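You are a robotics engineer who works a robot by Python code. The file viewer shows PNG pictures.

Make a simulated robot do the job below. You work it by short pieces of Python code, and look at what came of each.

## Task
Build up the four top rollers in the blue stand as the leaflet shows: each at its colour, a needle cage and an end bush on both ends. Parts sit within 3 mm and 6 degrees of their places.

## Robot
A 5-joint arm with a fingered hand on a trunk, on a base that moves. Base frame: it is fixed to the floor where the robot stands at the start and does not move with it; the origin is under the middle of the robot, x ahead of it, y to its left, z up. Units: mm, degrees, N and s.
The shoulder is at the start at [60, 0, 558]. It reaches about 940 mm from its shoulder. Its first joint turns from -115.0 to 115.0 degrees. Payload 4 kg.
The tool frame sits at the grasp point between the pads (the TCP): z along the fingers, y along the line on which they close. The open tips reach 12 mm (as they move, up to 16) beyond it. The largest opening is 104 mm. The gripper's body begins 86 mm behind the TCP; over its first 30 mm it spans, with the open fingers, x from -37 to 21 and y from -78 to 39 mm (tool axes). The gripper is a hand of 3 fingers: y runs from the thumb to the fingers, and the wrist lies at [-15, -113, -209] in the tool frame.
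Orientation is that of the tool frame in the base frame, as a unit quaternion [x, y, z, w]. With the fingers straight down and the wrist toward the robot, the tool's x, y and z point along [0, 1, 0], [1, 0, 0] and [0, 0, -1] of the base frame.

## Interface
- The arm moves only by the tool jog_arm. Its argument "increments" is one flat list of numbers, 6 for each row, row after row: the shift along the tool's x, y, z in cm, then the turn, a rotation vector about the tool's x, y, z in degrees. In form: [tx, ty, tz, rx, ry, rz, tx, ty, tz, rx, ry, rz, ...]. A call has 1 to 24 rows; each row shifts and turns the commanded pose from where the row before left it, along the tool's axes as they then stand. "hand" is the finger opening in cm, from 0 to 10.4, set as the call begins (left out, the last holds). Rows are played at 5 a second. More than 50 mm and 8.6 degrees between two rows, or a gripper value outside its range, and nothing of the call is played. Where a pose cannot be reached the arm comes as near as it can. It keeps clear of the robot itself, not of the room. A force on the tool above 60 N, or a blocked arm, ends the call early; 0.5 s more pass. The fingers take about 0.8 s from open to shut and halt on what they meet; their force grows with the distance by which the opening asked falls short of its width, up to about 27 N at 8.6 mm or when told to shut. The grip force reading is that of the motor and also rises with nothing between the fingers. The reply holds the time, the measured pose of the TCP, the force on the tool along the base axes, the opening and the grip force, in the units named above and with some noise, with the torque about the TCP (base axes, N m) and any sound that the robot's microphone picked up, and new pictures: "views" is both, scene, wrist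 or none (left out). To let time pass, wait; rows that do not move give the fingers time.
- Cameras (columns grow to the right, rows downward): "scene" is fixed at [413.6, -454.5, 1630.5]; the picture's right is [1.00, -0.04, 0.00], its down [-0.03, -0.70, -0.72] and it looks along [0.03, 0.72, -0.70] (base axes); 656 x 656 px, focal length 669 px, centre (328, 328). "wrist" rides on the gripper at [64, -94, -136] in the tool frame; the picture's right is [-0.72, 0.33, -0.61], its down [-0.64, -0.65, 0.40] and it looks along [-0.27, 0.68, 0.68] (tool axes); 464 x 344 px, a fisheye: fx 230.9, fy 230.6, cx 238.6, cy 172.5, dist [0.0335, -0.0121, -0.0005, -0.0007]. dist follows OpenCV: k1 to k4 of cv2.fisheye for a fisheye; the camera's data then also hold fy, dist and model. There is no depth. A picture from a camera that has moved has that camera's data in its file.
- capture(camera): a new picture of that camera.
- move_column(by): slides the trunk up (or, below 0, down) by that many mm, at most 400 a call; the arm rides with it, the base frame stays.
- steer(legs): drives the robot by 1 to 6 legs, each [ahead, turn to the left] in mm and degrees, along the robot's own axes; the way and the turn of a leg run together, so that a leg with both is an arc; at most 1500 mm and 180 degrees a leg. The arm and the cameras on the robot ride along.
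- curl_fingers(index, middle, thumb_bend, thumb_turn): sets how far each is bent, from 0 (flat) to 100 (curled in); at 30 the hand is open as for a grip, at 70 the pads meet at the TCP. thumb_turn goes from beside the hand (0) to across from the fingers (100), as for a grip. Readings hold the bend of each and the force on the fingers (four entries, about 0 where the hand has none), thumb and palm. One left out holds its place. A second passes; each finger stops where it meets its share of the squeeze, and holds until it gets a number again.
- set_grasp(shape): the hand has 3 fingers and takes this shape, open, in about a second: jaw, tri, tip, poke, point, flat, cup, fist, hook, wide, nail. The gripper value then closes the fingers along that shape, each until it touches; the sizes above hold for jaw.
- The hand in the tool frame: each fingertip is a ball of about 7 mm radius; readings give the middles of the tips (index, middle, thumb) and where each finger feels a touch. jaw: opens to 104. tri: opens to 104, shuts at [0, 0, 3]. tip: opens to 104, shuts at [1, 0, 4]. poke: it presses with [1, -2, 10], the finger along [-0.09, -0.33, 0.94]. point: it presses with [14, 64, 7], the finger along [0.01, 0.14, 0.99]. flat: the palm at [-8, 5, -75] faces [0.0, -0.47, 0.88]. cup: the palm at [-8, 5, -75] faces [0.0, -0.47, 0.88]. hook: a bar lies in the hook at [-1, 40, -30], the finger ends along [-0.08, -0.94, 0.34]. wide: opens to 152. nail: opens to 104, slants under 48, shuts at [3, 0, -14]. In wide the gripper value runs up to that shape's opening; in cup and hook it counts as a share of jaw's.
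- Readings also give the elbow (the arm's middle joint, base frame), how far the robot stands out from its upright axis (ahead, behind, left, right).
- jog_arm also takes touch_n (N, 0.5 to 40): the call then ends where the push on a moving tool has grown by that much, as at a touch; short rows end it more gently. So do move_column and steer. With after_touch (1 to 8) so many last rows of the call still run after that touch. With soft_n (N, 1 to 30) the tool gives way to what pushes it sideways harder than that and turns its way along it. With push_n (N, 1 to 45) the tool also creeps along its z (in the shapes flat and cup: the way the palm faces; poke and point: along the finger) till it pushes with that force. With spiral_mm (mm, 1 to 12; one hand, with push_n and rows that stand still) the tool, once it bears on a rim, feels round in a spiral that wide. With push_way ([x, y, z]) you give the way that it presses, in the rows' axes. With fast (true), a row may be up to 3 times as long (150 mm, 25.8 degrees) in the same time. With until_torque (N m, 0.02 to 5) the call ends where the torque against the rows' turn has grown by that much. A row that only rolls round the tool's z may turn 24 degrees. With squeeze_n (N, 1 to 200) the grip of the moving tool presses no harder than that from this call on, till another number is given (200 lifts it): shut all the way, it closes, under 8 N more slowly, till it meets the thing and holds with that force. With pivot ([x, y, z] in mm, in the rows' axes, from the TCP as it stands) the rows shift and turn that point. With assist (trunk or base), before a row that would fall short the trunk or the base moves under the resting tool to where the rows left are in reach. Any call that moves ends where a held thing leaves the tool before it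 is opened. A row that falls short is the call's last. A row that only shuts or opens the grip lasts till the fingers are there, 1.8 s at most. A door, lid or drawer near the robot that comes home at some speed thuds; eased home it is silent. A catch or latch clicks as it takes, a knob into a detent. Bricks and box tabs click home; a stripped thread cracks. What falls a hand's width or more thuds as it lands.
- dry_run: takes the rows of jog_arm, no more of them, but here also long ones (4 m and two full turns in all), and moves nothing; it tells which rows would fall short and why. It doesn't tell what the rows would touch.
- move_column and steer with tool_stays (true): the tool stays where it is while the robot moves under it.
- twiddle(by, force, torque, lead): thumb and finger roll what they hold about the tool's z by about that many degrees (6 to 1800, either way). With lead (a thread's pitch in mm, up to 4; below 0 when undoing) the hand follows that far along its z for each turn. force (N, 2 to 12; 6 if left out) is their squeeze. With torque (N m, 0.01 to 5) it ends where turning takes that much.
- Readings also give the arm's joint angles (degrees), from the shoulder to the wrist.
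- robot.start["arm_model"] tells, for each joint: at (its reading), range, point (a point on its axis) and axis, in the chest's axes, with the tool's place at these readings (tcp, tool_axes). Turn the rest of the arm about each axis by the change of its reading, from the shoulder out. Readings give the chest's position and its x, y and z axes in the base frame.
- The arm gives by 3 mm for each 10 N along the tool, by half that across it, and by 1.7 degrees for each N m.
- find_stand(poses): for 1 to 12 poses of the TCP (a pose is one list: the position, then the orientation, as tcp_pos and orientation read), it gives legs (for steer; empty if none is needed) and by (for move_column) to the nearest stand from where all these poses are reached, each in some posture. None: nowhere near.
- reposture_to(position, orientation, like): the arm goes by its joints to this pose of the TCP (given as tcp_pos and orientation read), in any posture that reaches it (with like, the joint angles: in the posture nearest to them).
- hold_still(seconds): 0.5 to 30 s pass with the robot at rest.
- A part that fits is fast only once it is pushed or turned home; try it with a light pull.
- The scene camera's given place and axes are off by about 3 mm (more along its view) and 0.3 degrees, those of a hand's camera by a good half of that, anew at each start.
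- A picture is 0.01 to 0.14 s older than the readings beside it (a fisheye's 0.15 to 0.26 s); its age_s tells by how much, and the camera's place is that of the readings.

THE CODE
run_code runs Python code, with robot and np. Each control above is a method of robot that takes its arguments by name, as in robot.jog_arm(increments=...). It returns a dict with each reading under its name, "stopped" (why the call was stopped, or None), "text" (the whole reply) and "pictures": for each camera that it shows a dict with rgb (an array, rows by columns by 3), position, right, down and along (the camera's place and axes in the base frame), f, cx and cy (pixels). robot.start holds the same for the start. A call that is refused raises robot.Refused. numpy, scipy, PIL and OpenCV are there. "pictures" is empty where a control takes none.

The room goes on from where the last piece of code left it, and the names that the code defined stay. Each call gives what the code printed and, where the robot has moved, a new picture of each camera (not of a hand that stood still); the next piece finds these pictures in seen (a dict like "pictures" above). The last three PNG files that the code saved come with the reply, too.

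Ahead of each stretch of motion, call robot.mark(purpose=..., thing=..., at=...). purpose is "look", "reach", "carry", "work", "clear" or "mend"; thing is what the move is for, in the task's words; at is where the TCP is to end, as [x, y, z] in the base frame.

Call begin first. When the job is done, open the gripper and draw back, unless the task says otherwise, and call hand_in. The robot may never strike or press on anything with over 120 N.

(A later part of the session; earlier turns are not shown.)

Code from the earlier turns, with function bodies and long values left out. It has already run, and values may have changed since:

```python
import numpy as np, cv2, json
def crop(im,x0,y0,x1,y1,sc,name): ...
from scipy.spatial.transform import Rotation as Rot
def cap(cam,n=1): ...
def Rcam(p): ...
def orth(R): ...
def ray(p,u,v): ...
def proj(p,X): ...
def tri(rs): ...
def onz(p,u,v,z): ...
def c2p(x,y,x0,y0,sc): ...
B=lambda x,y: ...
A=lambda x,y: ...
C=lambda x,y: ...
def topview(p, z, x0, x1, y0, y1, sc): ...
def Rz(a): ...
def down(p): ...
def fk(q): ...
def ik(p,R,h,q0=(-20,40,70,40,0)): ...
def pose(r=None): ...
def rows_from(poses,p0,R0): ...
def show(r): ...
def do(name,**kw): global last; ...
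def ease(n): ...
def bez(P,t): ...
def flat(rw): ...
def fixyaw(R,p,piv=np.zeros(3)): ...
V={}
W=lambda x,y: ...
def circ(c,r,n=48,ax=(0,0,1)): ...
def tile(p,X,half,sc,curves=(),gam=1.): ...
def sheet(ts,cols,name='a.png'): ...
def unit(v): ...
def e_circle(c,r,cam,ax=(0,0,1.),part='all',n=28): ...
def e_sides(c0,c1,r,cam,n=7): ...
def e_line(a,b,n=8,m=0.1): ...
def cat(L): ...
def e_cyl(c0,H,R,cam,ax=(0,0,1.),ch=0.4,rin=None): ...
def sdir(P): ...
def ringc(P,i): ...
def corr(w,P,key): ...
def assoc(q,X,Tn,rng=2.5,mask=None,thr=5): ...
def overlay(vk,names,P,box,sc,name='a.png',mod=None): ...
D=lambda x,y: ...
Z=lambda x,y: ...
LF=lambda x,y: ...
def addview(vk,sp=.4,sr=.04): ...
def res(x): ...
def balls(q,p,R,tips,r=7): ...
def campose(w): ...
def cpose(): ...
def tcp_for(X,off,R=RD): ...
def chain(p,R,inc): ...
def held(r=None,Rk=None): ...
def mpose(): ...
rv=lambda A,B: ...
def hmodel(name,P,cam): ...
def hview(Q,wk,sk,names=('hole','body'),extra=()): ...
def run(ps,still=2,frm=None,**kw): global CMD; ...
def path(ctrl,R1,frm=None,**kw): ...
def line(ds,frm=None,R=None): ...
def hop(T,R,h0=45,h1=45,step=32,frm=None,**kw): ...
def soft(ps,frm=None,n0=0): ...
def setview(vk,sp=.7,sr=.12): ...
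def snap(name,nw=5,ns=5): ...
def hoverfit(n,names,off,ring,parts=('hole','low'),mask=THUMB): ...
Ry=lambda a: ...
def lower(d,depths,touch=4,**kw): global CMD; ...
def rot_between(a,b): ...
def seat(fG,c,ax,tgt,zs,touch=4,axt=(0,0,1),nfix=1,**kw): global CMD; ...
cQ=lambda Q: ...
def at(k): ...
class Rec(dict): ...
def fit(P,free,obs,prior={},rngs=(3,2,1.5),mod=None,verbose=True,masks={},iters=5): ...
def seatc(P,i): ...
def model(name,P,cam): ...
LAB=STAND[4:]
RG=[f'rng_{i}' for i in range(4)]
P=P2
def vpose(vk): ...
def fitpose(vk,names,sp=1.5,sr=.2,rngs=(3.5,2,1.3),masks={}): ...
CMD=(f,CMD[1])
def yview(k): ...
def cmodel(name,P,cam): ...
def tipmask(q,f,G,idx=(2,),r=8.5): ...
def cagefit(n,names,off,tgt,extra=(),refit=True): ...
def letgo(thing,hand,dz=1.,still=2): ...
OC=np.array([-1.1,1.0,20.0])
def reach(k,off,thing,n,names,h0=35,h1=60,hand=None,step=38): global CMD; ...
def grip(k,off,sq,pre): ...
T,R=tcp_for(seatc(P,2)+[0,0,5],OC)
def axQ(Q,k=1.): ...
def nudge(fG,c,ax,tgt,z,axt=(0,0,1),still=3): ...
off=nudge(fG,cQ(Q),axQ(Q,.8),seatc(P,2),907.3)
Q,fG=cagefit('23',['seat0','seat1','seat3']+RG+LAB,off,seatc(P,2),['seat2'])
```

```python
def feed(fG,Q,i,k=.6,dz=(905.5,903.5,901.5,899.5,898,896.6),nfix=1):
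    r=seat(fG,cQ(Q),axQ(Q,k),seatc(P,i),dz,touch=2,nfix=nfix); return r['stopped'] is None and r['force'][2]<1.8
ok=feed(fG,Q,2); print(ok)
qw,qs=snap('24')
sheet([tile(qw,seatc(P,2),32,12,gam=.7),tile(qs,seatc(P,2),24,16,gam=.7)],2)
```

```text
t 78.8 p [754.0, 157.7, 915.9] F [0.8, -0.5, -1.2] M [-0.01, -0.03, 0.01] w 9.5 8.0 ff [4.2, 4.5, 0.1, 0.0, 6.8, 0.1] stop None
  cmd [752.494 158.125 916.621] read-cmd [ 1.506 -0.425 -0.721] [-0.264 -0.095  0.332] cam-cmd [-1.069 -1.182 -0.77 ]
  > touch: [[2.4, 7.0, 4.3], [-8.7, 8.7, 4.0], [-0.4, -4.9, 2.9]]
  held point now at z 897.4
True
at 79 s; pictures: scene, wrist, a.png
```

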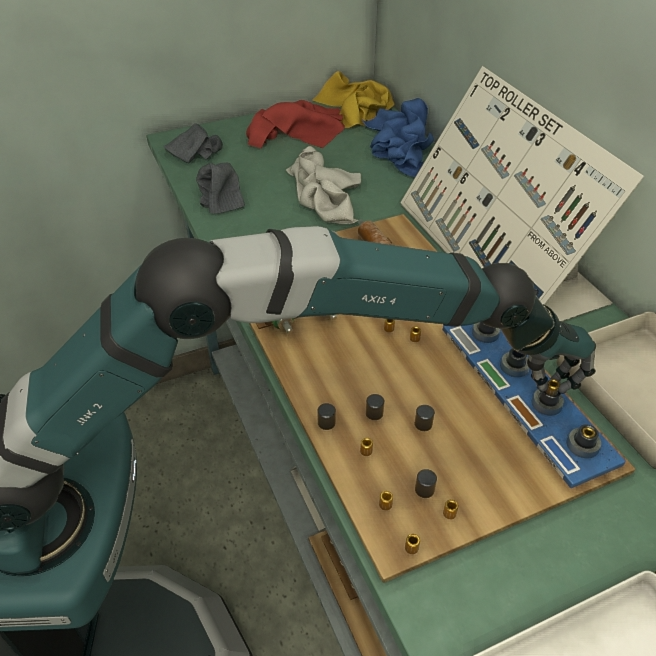

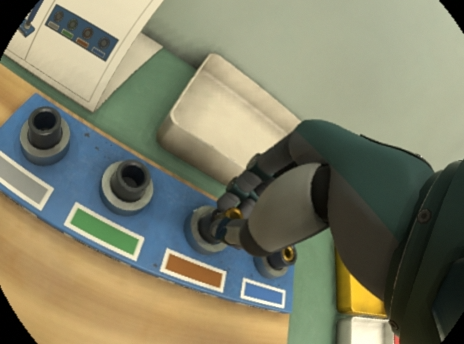

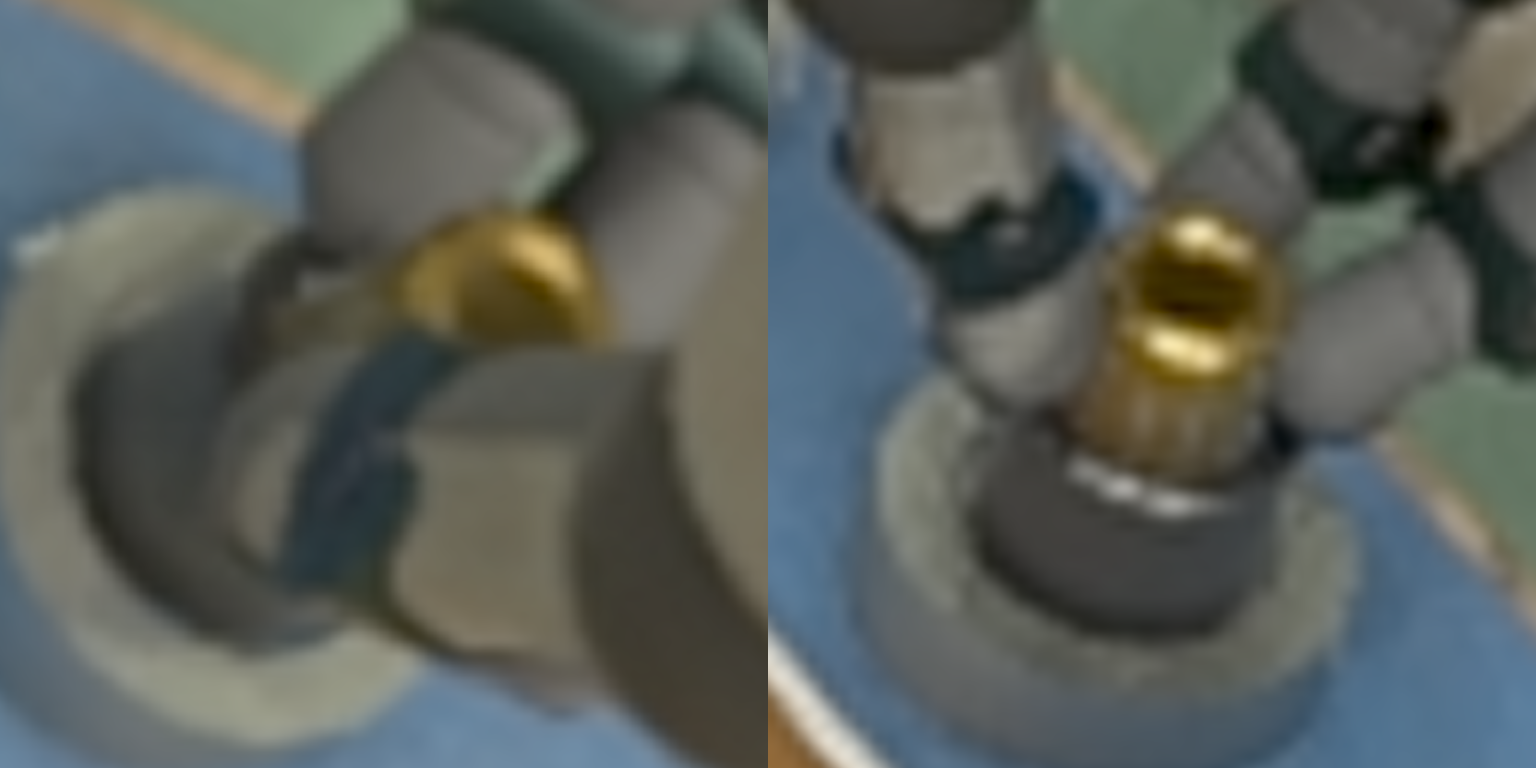

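```python
letgo('lower needle cage in the brown place',3.0,0,2)
reach('c2',OC,'lower needle cage for the green place','25',['c2','c1','Rgrey','Rbrown','Rblue','seat0','rng_0','bc3']+LAB,step=32)
crop(V['s25']['rgb'],440,290,640,490,4,'b.png')
```

```text
t 80.2 p [754.1, 157.6, 915.9] F [-0.3, -0.4, 0.1] M [-0.03, -0.01, 0.0] w 30.3 0.1 ff [0.0, 0.0, 0.0, 0.0, 0.0, 0.1] stop None
  cmd [752.494 158.125 916.621] read-cmd [ 1.606 -0.525 -0.721] [-0.264 -0.095  0.332] cam-cmd [-0.939 -1.18  -0.746]
  > mean force: [0.18, -0.01, -0.07]
t 83.5 p [582.8, 307.1, 881.0] F [-1.2, 0.7, -0.3] M [0.03, 0.01, 0.0] w 30.3 0.1 ff [0.0, 0.0, 0.1, 0.1, 0.1, 0.0] stop None
  cmd [582.328 308.357 882.46 ] read-cmd [ 0.472 -1.257 -1.46 ] [-0.314 -0.082  0.343] cam-cmd [-0.634 -0.754 -1.157]
  > mean force: [0.35, -0.06, 0.1]
{'w25': (149, 0.25)}
fit-cmd [-0.312 -0.395 -1.142] [-0.142 -0.087  0.327] read-fit [ 0.783 -0.862 -0.318] part in tool [-0.86   1.457 18.861]
at 84 s; pictures: scene, wrist, a.png, b.png
```

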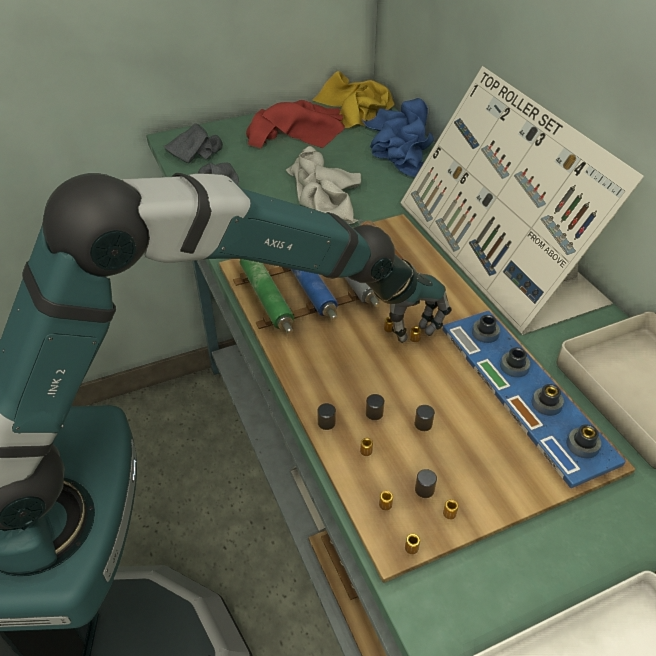

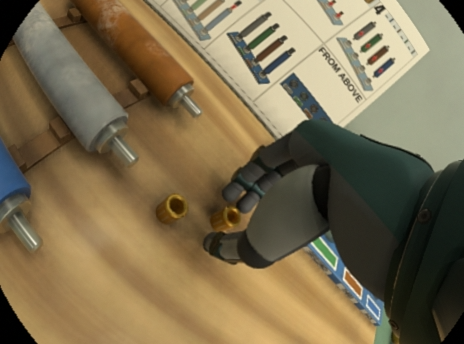

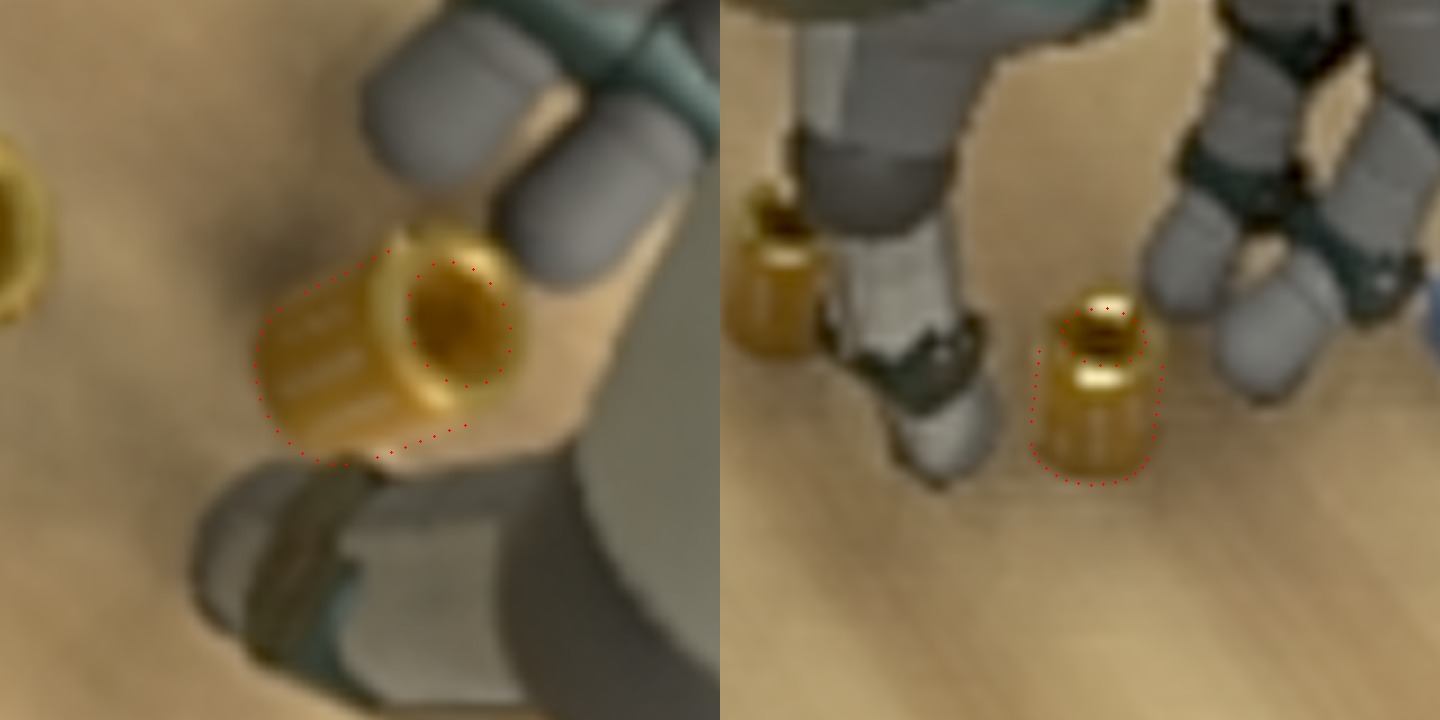

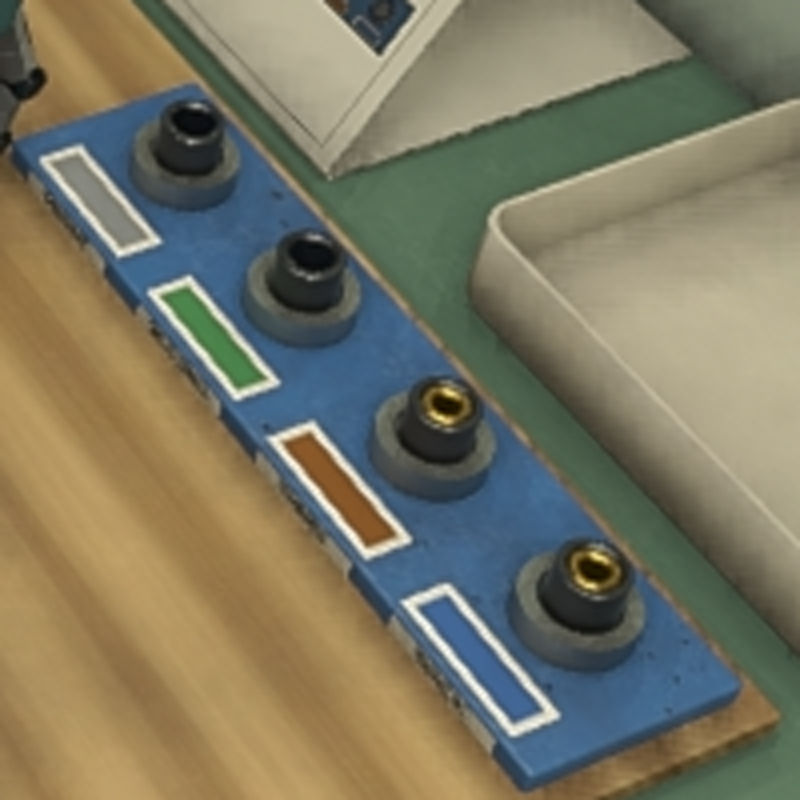

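```python
grip('c2',OC,8,2.4)
OH=np.array([-1.5,1.3,19.6])
robot.mark(purpose='carry',thing='lower needle cage into the green place\'s bush',at=(seatc(P,1)+[0,0,12]).tolist())
T,R=tcp_for(seatc(P,1)+[0,0,5],OH)
r=run(hop(T,R,72,22,step=32),still=3); print(held())
qw,qs=snap('26')
Q,fG=cagefit('26',['seat0','seat2','seat3']+RG+LAB,OH,seatc(P,1),['seat1'])
```

```text
t 85.4 p [582.8, 307.1, 881.2] F [0.2, -0.4, 0.0] M [0.03, 0.01, -0.03] w 8.3 5.8 ff [3.5, 3.2, 0.0, 0.0, 4.6, 0.0] stop None
  cmd [582.017 307.962 881.318] read-cmd [ 0.783 -0.862 -0.118] [-0.273 -0.238  0.343] cam-cmd [-0.29  -0.461  0.212]
  > mean force: [-0.17, 0.26, 0.06]
  > touch: [[2.2, 6.5, 4.2], [-8.5, 6.2, 3.9], [-1.5, -7.1, 3.7]]
(array([-2.989,  0.608]), np.float64(7.85090880539867), array([4.2, 3.9, 3.7]))
t 87.9 p [724.5, 231.5, 929.7] F [0.1, 0.6, -0.3] M [-0.01, -0.01, -0.02] w 9.0 5.1 ff [3.3, 3.3, 0.0, 0.0, 4.4, 0.1] stop None
  cmd [724.127 231.785 929.116] read-cmd [ 0.373 -0.285  0.584] [-0.295 -0.211  0.282] cam-cmd [-0.187 -1.485  0.361]
  > mean force: [0.16, -0.07, -0.35]
  > touch: [[2.1, 7.6, 4.8], [-8.7, 7.2, 4.5], [-1.1, -7.2, 3.4]]
(array([-3.062,  0.97 ]), np.float64(8.402376167534237), array([4.8, 4.5, 3.4]))
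{'w26': (250, 0.08)}
hand fit-cmd [0.41 0.5  0.76] [-0.057 -0.07   0.176] read-fit [-0.038 -0.785 -0.176]
{'w26': (31, 0.32), 's26': (47, 0.23)}
{'hx': (725.02, 0.38), 'hy': (231.32, 0.3), 'hz': (909.52, 0.24), 'ha': (5.01, 1.62), 'hb': (-2.26, 1.32)} in tool [-1.04   0.144 20.358] target-held [ 0.803 -0.561 -5.004] pred [-0.437 -0.486 -5.763]
at 88 s; pictures: scene, wrist, a.png
```

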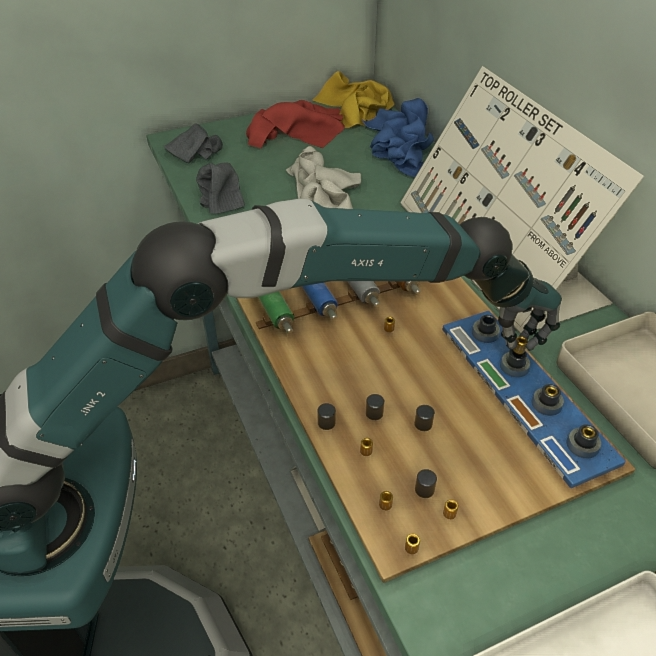

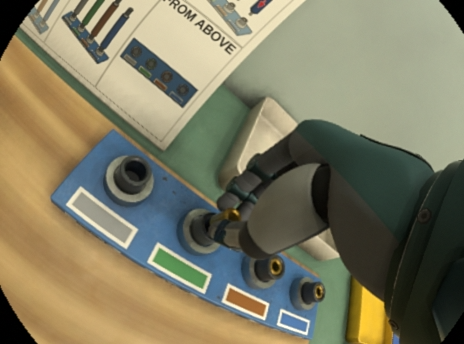

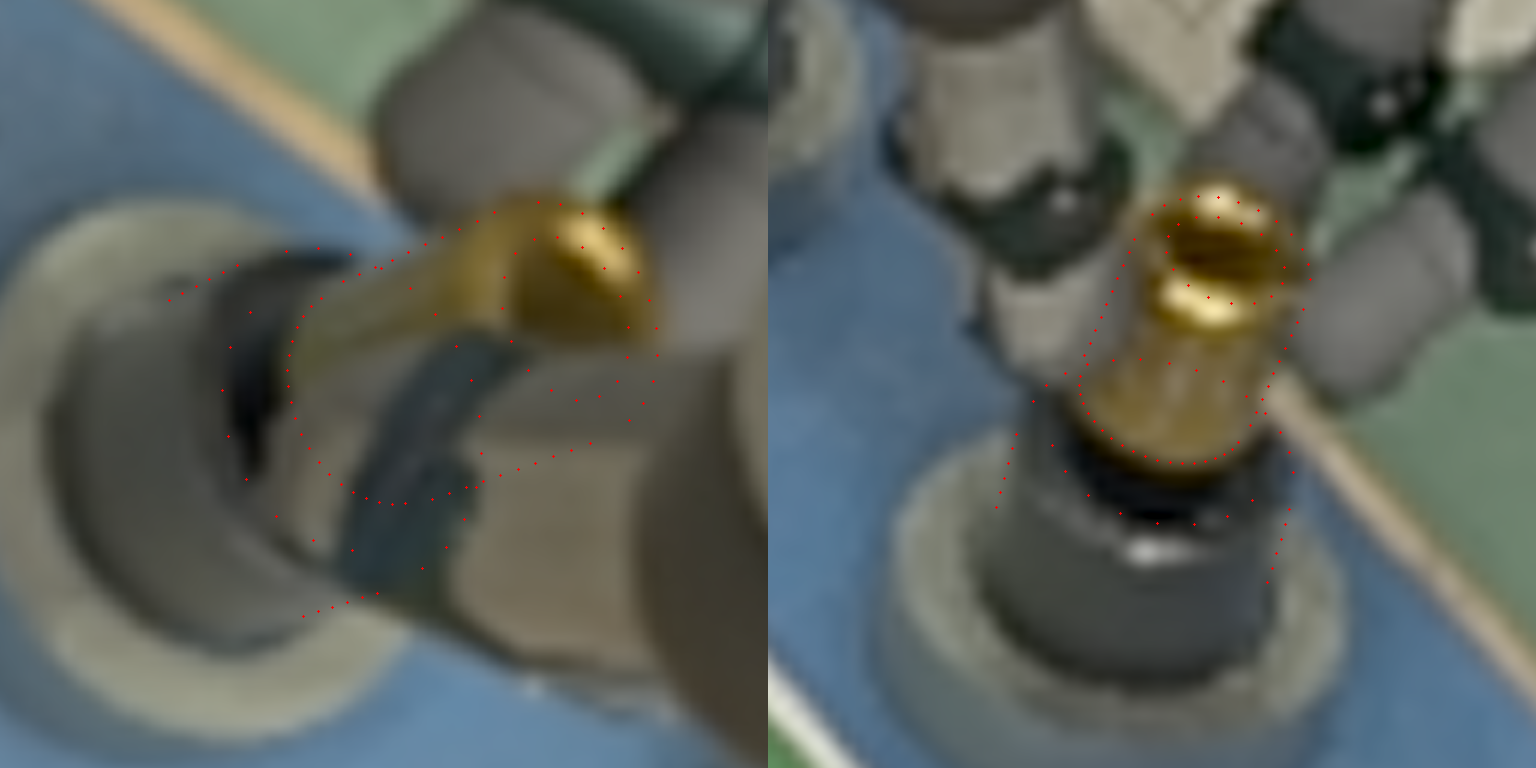

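```python
ok=feed(fG,Q,1,.65,(908.5,907,905,903,901,899,897.6,896.4),2); print(ok)
qw,qs=snap('27')
sheet([tile(qw,seatc(P,1),32,12,gam=.7),tile(qs,seatc(P,1),24,16,gam=.7)],2)
```

```text
t 90.0 p [724.0, 232.7, 915.9] F [0.2, -0.8, -0.5] M [-0.02, -0.03, 0.02] w 9.9 7.2 ff [3.7, 4.5, 0.1, 0.0, 5.7, 0.0] stop None
  cmd [724.109 232.154 916.664] read-cmd [-0.109  0.546 -0.764] [ 0.129 -0.212 -0.163] cam-cmd [-1.149  0.032  0.419]
  > touch: [[2.0, 7.5, 4.4], [-6.7, 7.0, 4.3], [-2.0, -8.0, 3.1]]
  held point now at z 895.8
True
at 90 s; pictures: scene, wrist, a.png
```

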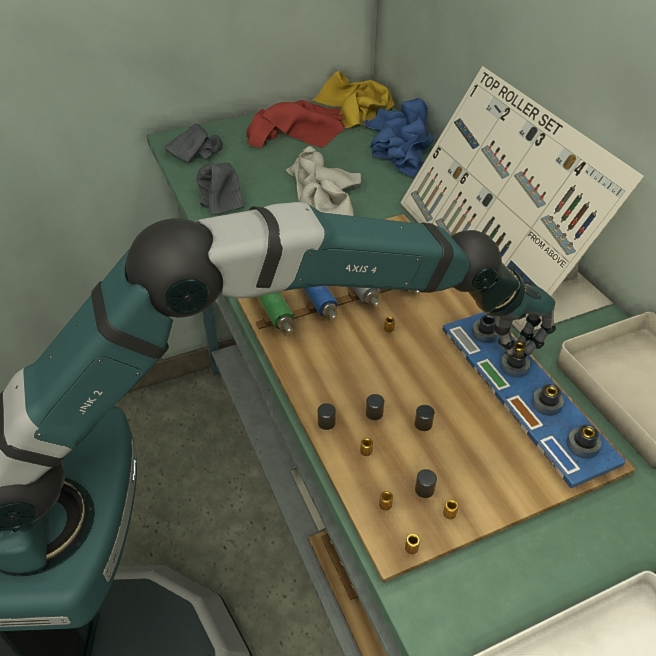

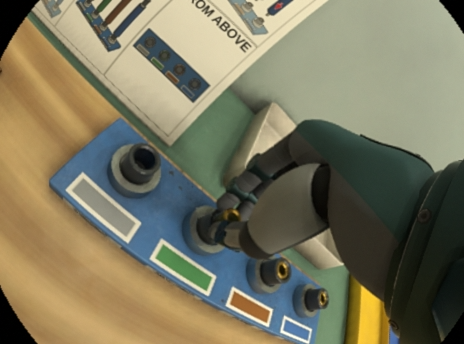

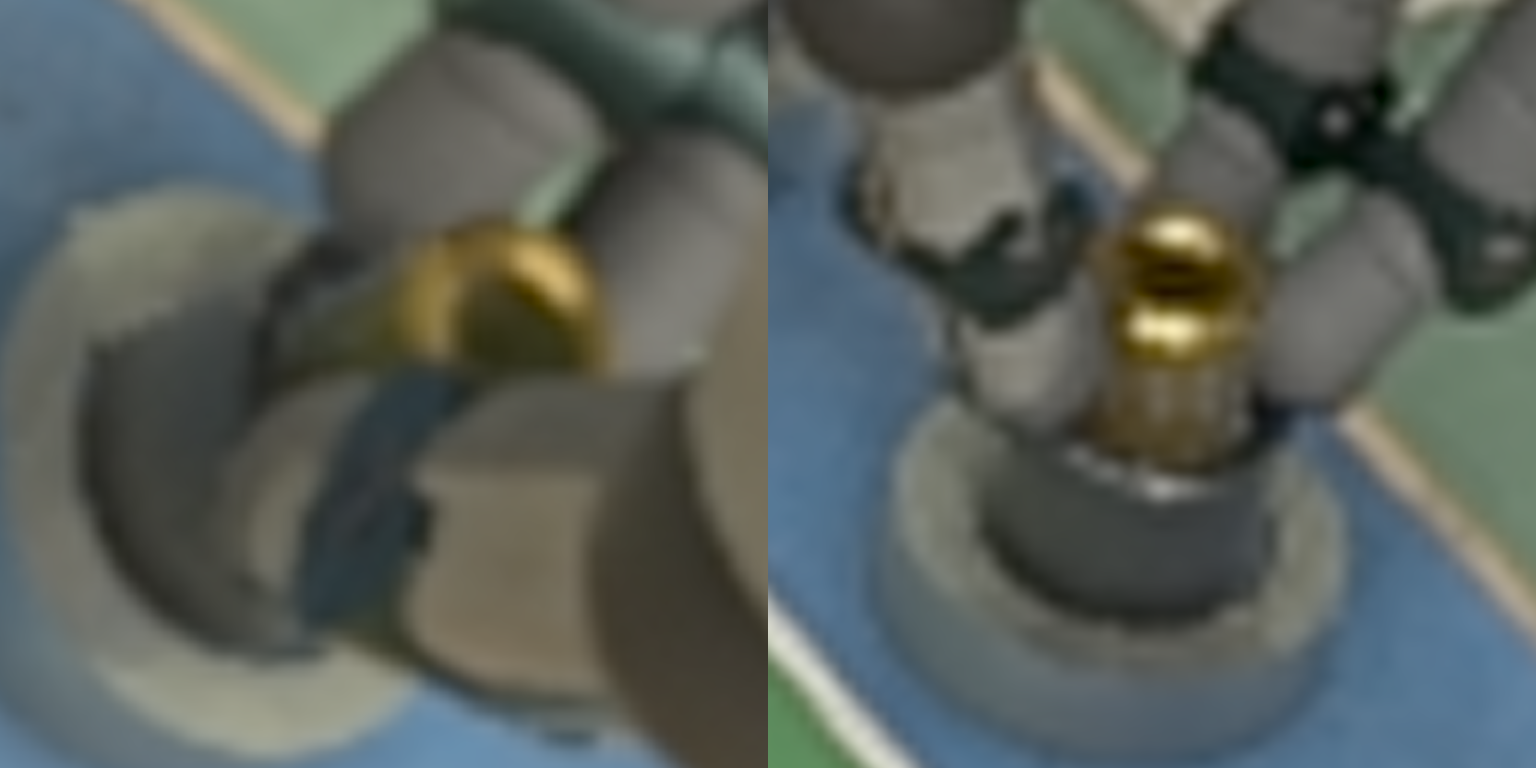

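```python
letgo('lower needle cage in the green place',3.0,0,2)
reach('c1',OC+[0,0,.5],'lower needle cage for the grey place','28',['c1','Rgrey','Rbrown','Rblue','Rgreen','seat0','rng_0','bc3']+LAB,h1=70,step=32)
crop(V['s28']['rgb'],440,290,640,490,4,'b.png')
```

```text
t 91.4 p [724.0, 232.8, 916.2] F [0.4, 0.1, 0.6] M [-0.03, 0.02, 0.0] w 30.0 0.1 ff [0.0, 0.0, 0.1, 0.0, 0.0, 0.1] stop None
  cmd [724.109 232.154 916.664] read-cmd [-0.109  0.646 -0.464] [ 0.129 -0.212 -0.163] cam-cmd [-1.099  0.167  0.656]
  > mean force: [-0.03, 0.01, -0.21]
t 94.5 p [543.0, 332.4, 881.6] F [0.6, 0.6, 0.2] M [-0.01, -0.03, -0.02] w 30.0 0.2 ff [0.0, 0.0, 0.0, 0.0, 0.0, 0.0] stop None
  cmd [543.007 332.889 882.96 ] read-cmd [-0.007 -0.489 -1.36 ] [-0.101  0.055  0.165] cam-cmd [-1.644 -0.536 -2.041]
  > mean force: [0.18, 0.15, 0.14]
{'w28': (113, 0.2)}
fit-cmd [ 0.082  1.766 -0.999] [ 0.056 -0.085  0.157] read-fit [-0.089 -2.256 -0.361] part in tool [-2.534 -0.075 19.5  ]
at 95 s; pictures: scene, wrist, a.png, b.png
```

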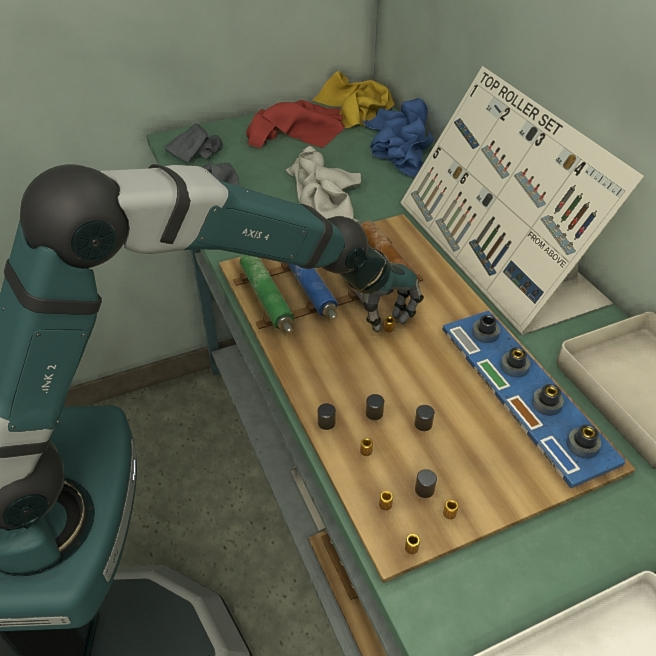

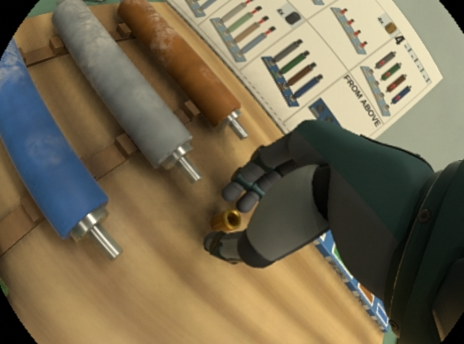

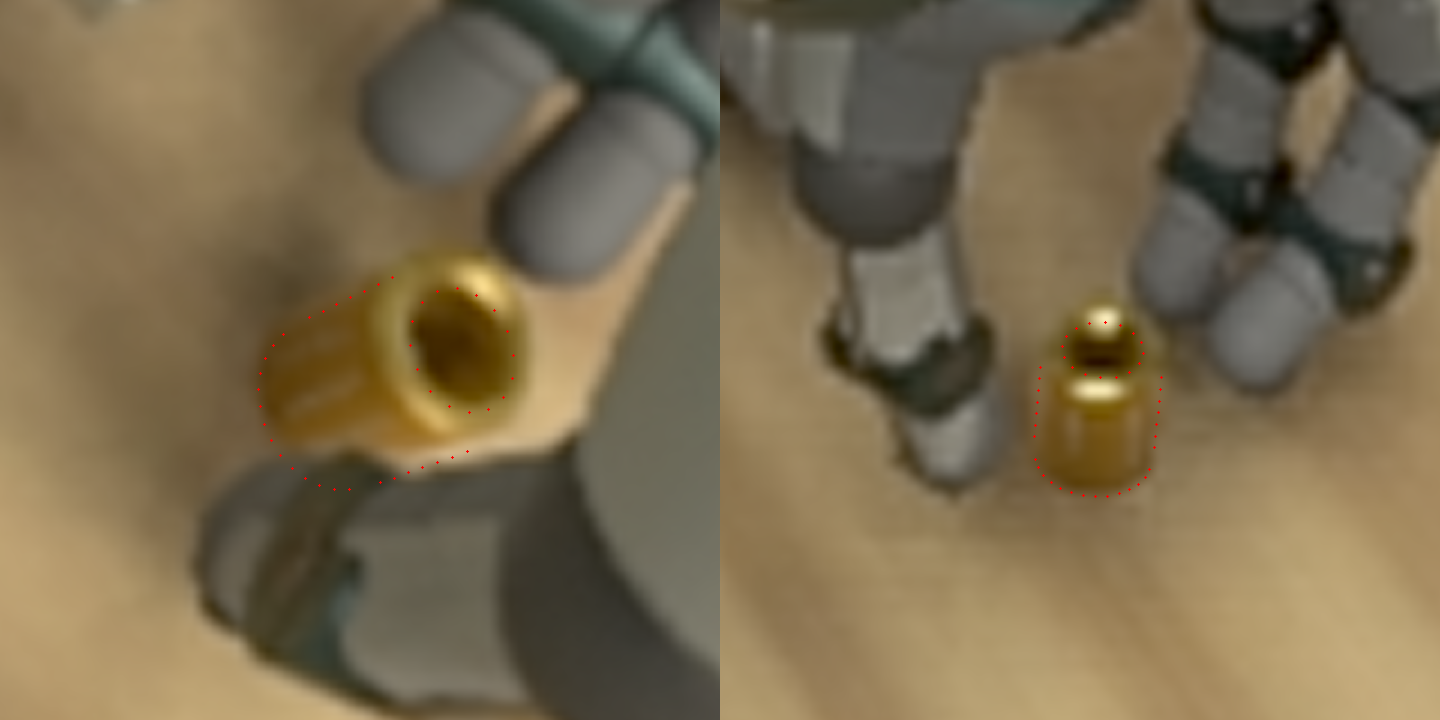

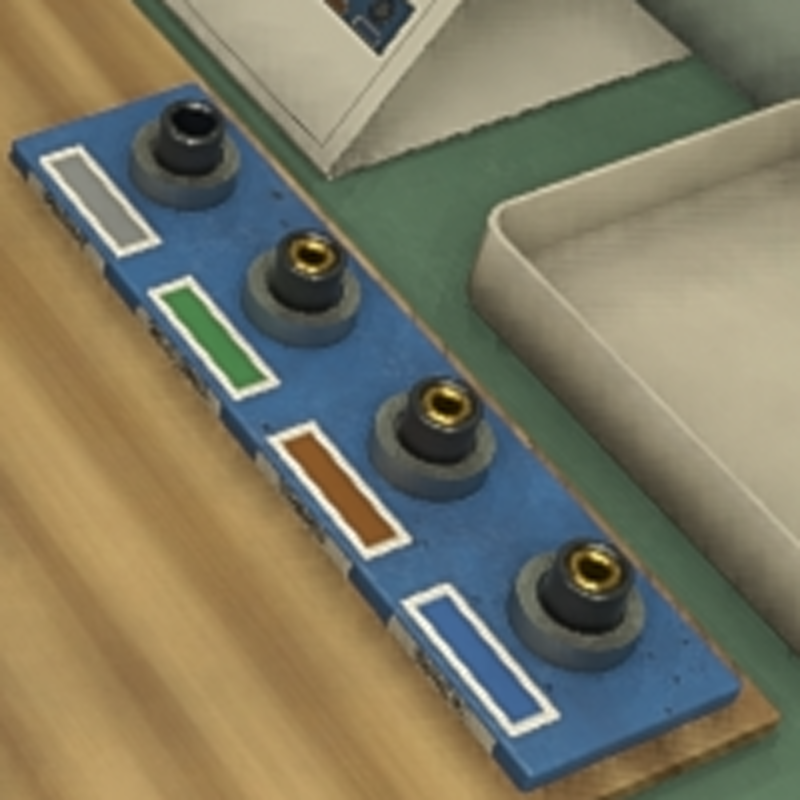

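```python
grip('c1',OC,8,2.4)
robot.mark(purpose='carry',thing='lower needle cage into the grey place\'s bush',at=(seatc(P,0)+[0,0,12]).tolist())
T,R=tcp_for(seatc(P,0)+[0,0,5],OH)
r=run(hop(T,R,72,22,step=32),still=3); print(held())
qw,qs=snap('29')
Q,fG=cagefit('29',['seat1','seat2','seat3','Rbrown']+RG+LAB,OH,seatc(P,0),['seat0'])
```

```text
t 95.4 p [543.0, 330.8, 880.6] F [-0.1, 0.1, 0.0] M [-0.01, 0.03, -0.03] w 25.7 0.0 ff [0.1, 0.0, 0.0, 0.1, 0.0, 0.0] stop None
  cmd [543.007 332.889 882.46 ] read-cmd [-0.007 -2.089 -1.86 ] [-0.256  0.008  0.165] cam-cmd [-0.144 -3.188  0.699]
t 96.8 p [543.0, 330.8, 880.5] F [0.0, 0.2, 0.4] M [0.01, 0.01, 0.01] w 10.9 5.7 ff [3.7, 1.8, 0.0, 0.0, 4.9, 0.0] stop None
  cmd [543.007 332.889 882.46 ] read-cmd [-0.007 -2.089 -1.96 ] [-0.256  0.008  0.165] cam-cmd [-0.15  -3.095  0.694]
  > mean force: [0.18, 0.1, -0.16]
  > touch: [[3.1, 6.9, 3.7], [-7.6, 8.7, 3.8], [-1.2, -7.3, 3.7]]
(array([-3.375,  1.11 ]), np.float64(8.686636460181436), array([3.7, 3.8, 3.7]))
t 99.4 p [694.7, 304.2, 929.2] F [0.0, -0.2, 0.7] M [0.0, 0.0, 0.01] w 9.9 7.7 ff [4.2, 3.6, 0.1, 0.0, 6.1, 0.0] stop None
  cmd [694.89  305.787 929.116] read-cmd [-0.19  -1.587  0.084] [-0.09  -0.351  0.153] cam-cmd [-1.403 -1.024 -0.489]
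  > mean force: [-0.07, 0.15, -0.26]
  > touch: [[1.7, 6.6, 4.0], [-8.4, 7.9, 3.3], [0.6, -6.9, 4.0]]
(array([-4.246,  0.29 ]), np.float64(8.670287031098782), array([4. , 3.3, 4. ]))
{'w29': (222, 0.09)}
hand fit-cmd [-0.669 -0.062  0.266] [0.081 0.015 0.097] read-fit [ 0.479 -1.525 -0.182]
{'w29': (31, 0.21), 's29': (46, 0.32)}
{'hx': (695.7, 0.39), 'hy': (304.99, 0.25), 'hz': (908.46, 0.24), 'ha': (2.26, 1.5), 'hb': (-2.25, 1.03)} in tool [-1.313  1.034 20.918] target-held [ 0.992 -0.029 -3.946] pred [ 0.673  0.032 -5.265]
at 99 s; pictures: scene, wrist, a.png
```

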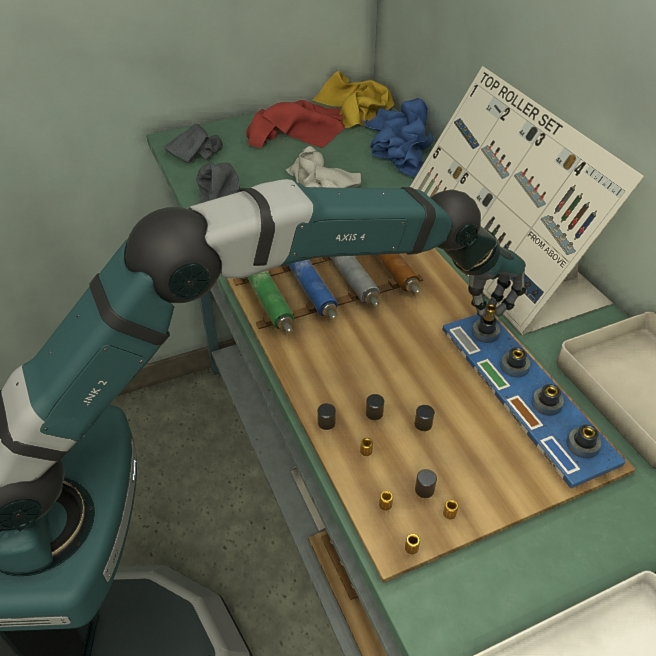

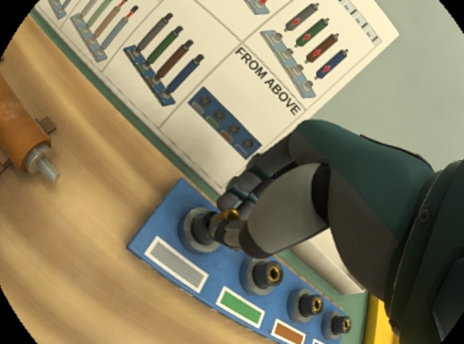

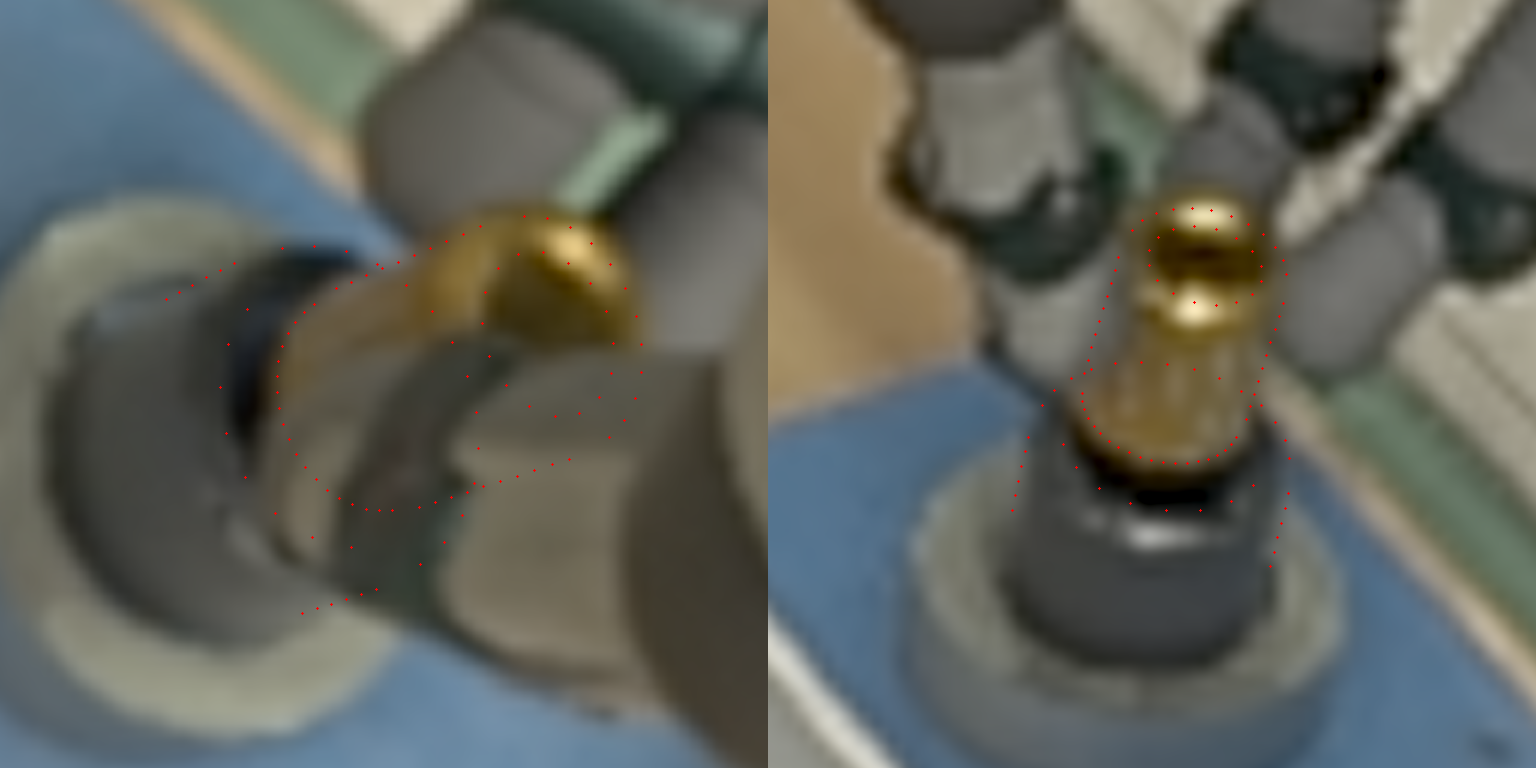

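```python
ok=feed(fG,Q,0,.5,(907.8,906.8,905,903,901,899,897.5,896.2),2); print(ok)
qw,qs=snap('30')
sheet([tile(qw,seatc(P,0),32,12,gam=.7),tile(qs,seatc(P,0),24,16,gam=.7)],2)
def rax(P,k): a=np.radians(P[k+'a']); return np.array([P[k+'x'],P[k+'y'],P['zR']]),np.array([np.cos(a),np.sin(a),0])
def rprofile(vk,k,s0,s1,sc=8,hw=26):
    """picture unrolled on the plane through the roller's axis that faces the camera"""
    q=corr(V[vk],P,vk); c,d=rax(P,k); u=unit(np.cross(d,q['position']-c))
    S_,U_=np.meshgrid(np.arange(s0,s1,1/sc),np.arange(-hw,hw,1/sc)); uv=proj(q,c+S_[...,None]*d+U_[...,None]*u).astype(np.float32)
    t=cv2.remap(q['rgb'],uv[...,0],uv[...,1],cv2.INTER_CUBIC).copy()
    for s in range(int(np.ceil(s0/10))*10,int(s1),10): x=int((s-s0)*sc); cv2.line(t,(x,0),(x,25),(255,0,0),1); cv2.putText(t,str(s),(x+2,20),0,.4,(255,255,255))
    for y in(-18,-12.5,-5,0,5,12.5,18): cv2.line(t,(0,int((y+hw)*sc)),(14,int((y+hw)*sc)),(255,0,0),1)
    return t
sheet([rprofile('w21','Rgreen',-130,-70),rprofile('w28','Rblue',-130,-70),rprofile('w3','Rgrey',-130,-70),rprofile('w3','Rbrown',-130,-70),rprofile('w1','Rbrown',70,130),rprofile('w1','Rgrey',70,130)],3,'b.png')
```

```text
t 101.3 p [695.2, 304.0, 918.0] F [0.7, -0.1, -1.3] M [0.03, 0.02, -0.03] w 9.9 8.5 ff [4.5, 3.7, 0.1, 0.0, 6.6, 0.0] stop None
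  cmd [694.765 306.042 917.068] read-cmd [ 0.435 -2.042  0.932] [-0.071  0.063 -0.08 ] cam-cmd [ 0.006 -2.635 -0.168]
  > touch: [[2.3, 7.0, 3.7], [-8.2, 7.8, 3.1], [-1.1, -7.2, 2.7]]
  held point now at z 897.3
True
at 101 s; pictures: scene, wrist, a.png, b.png
```

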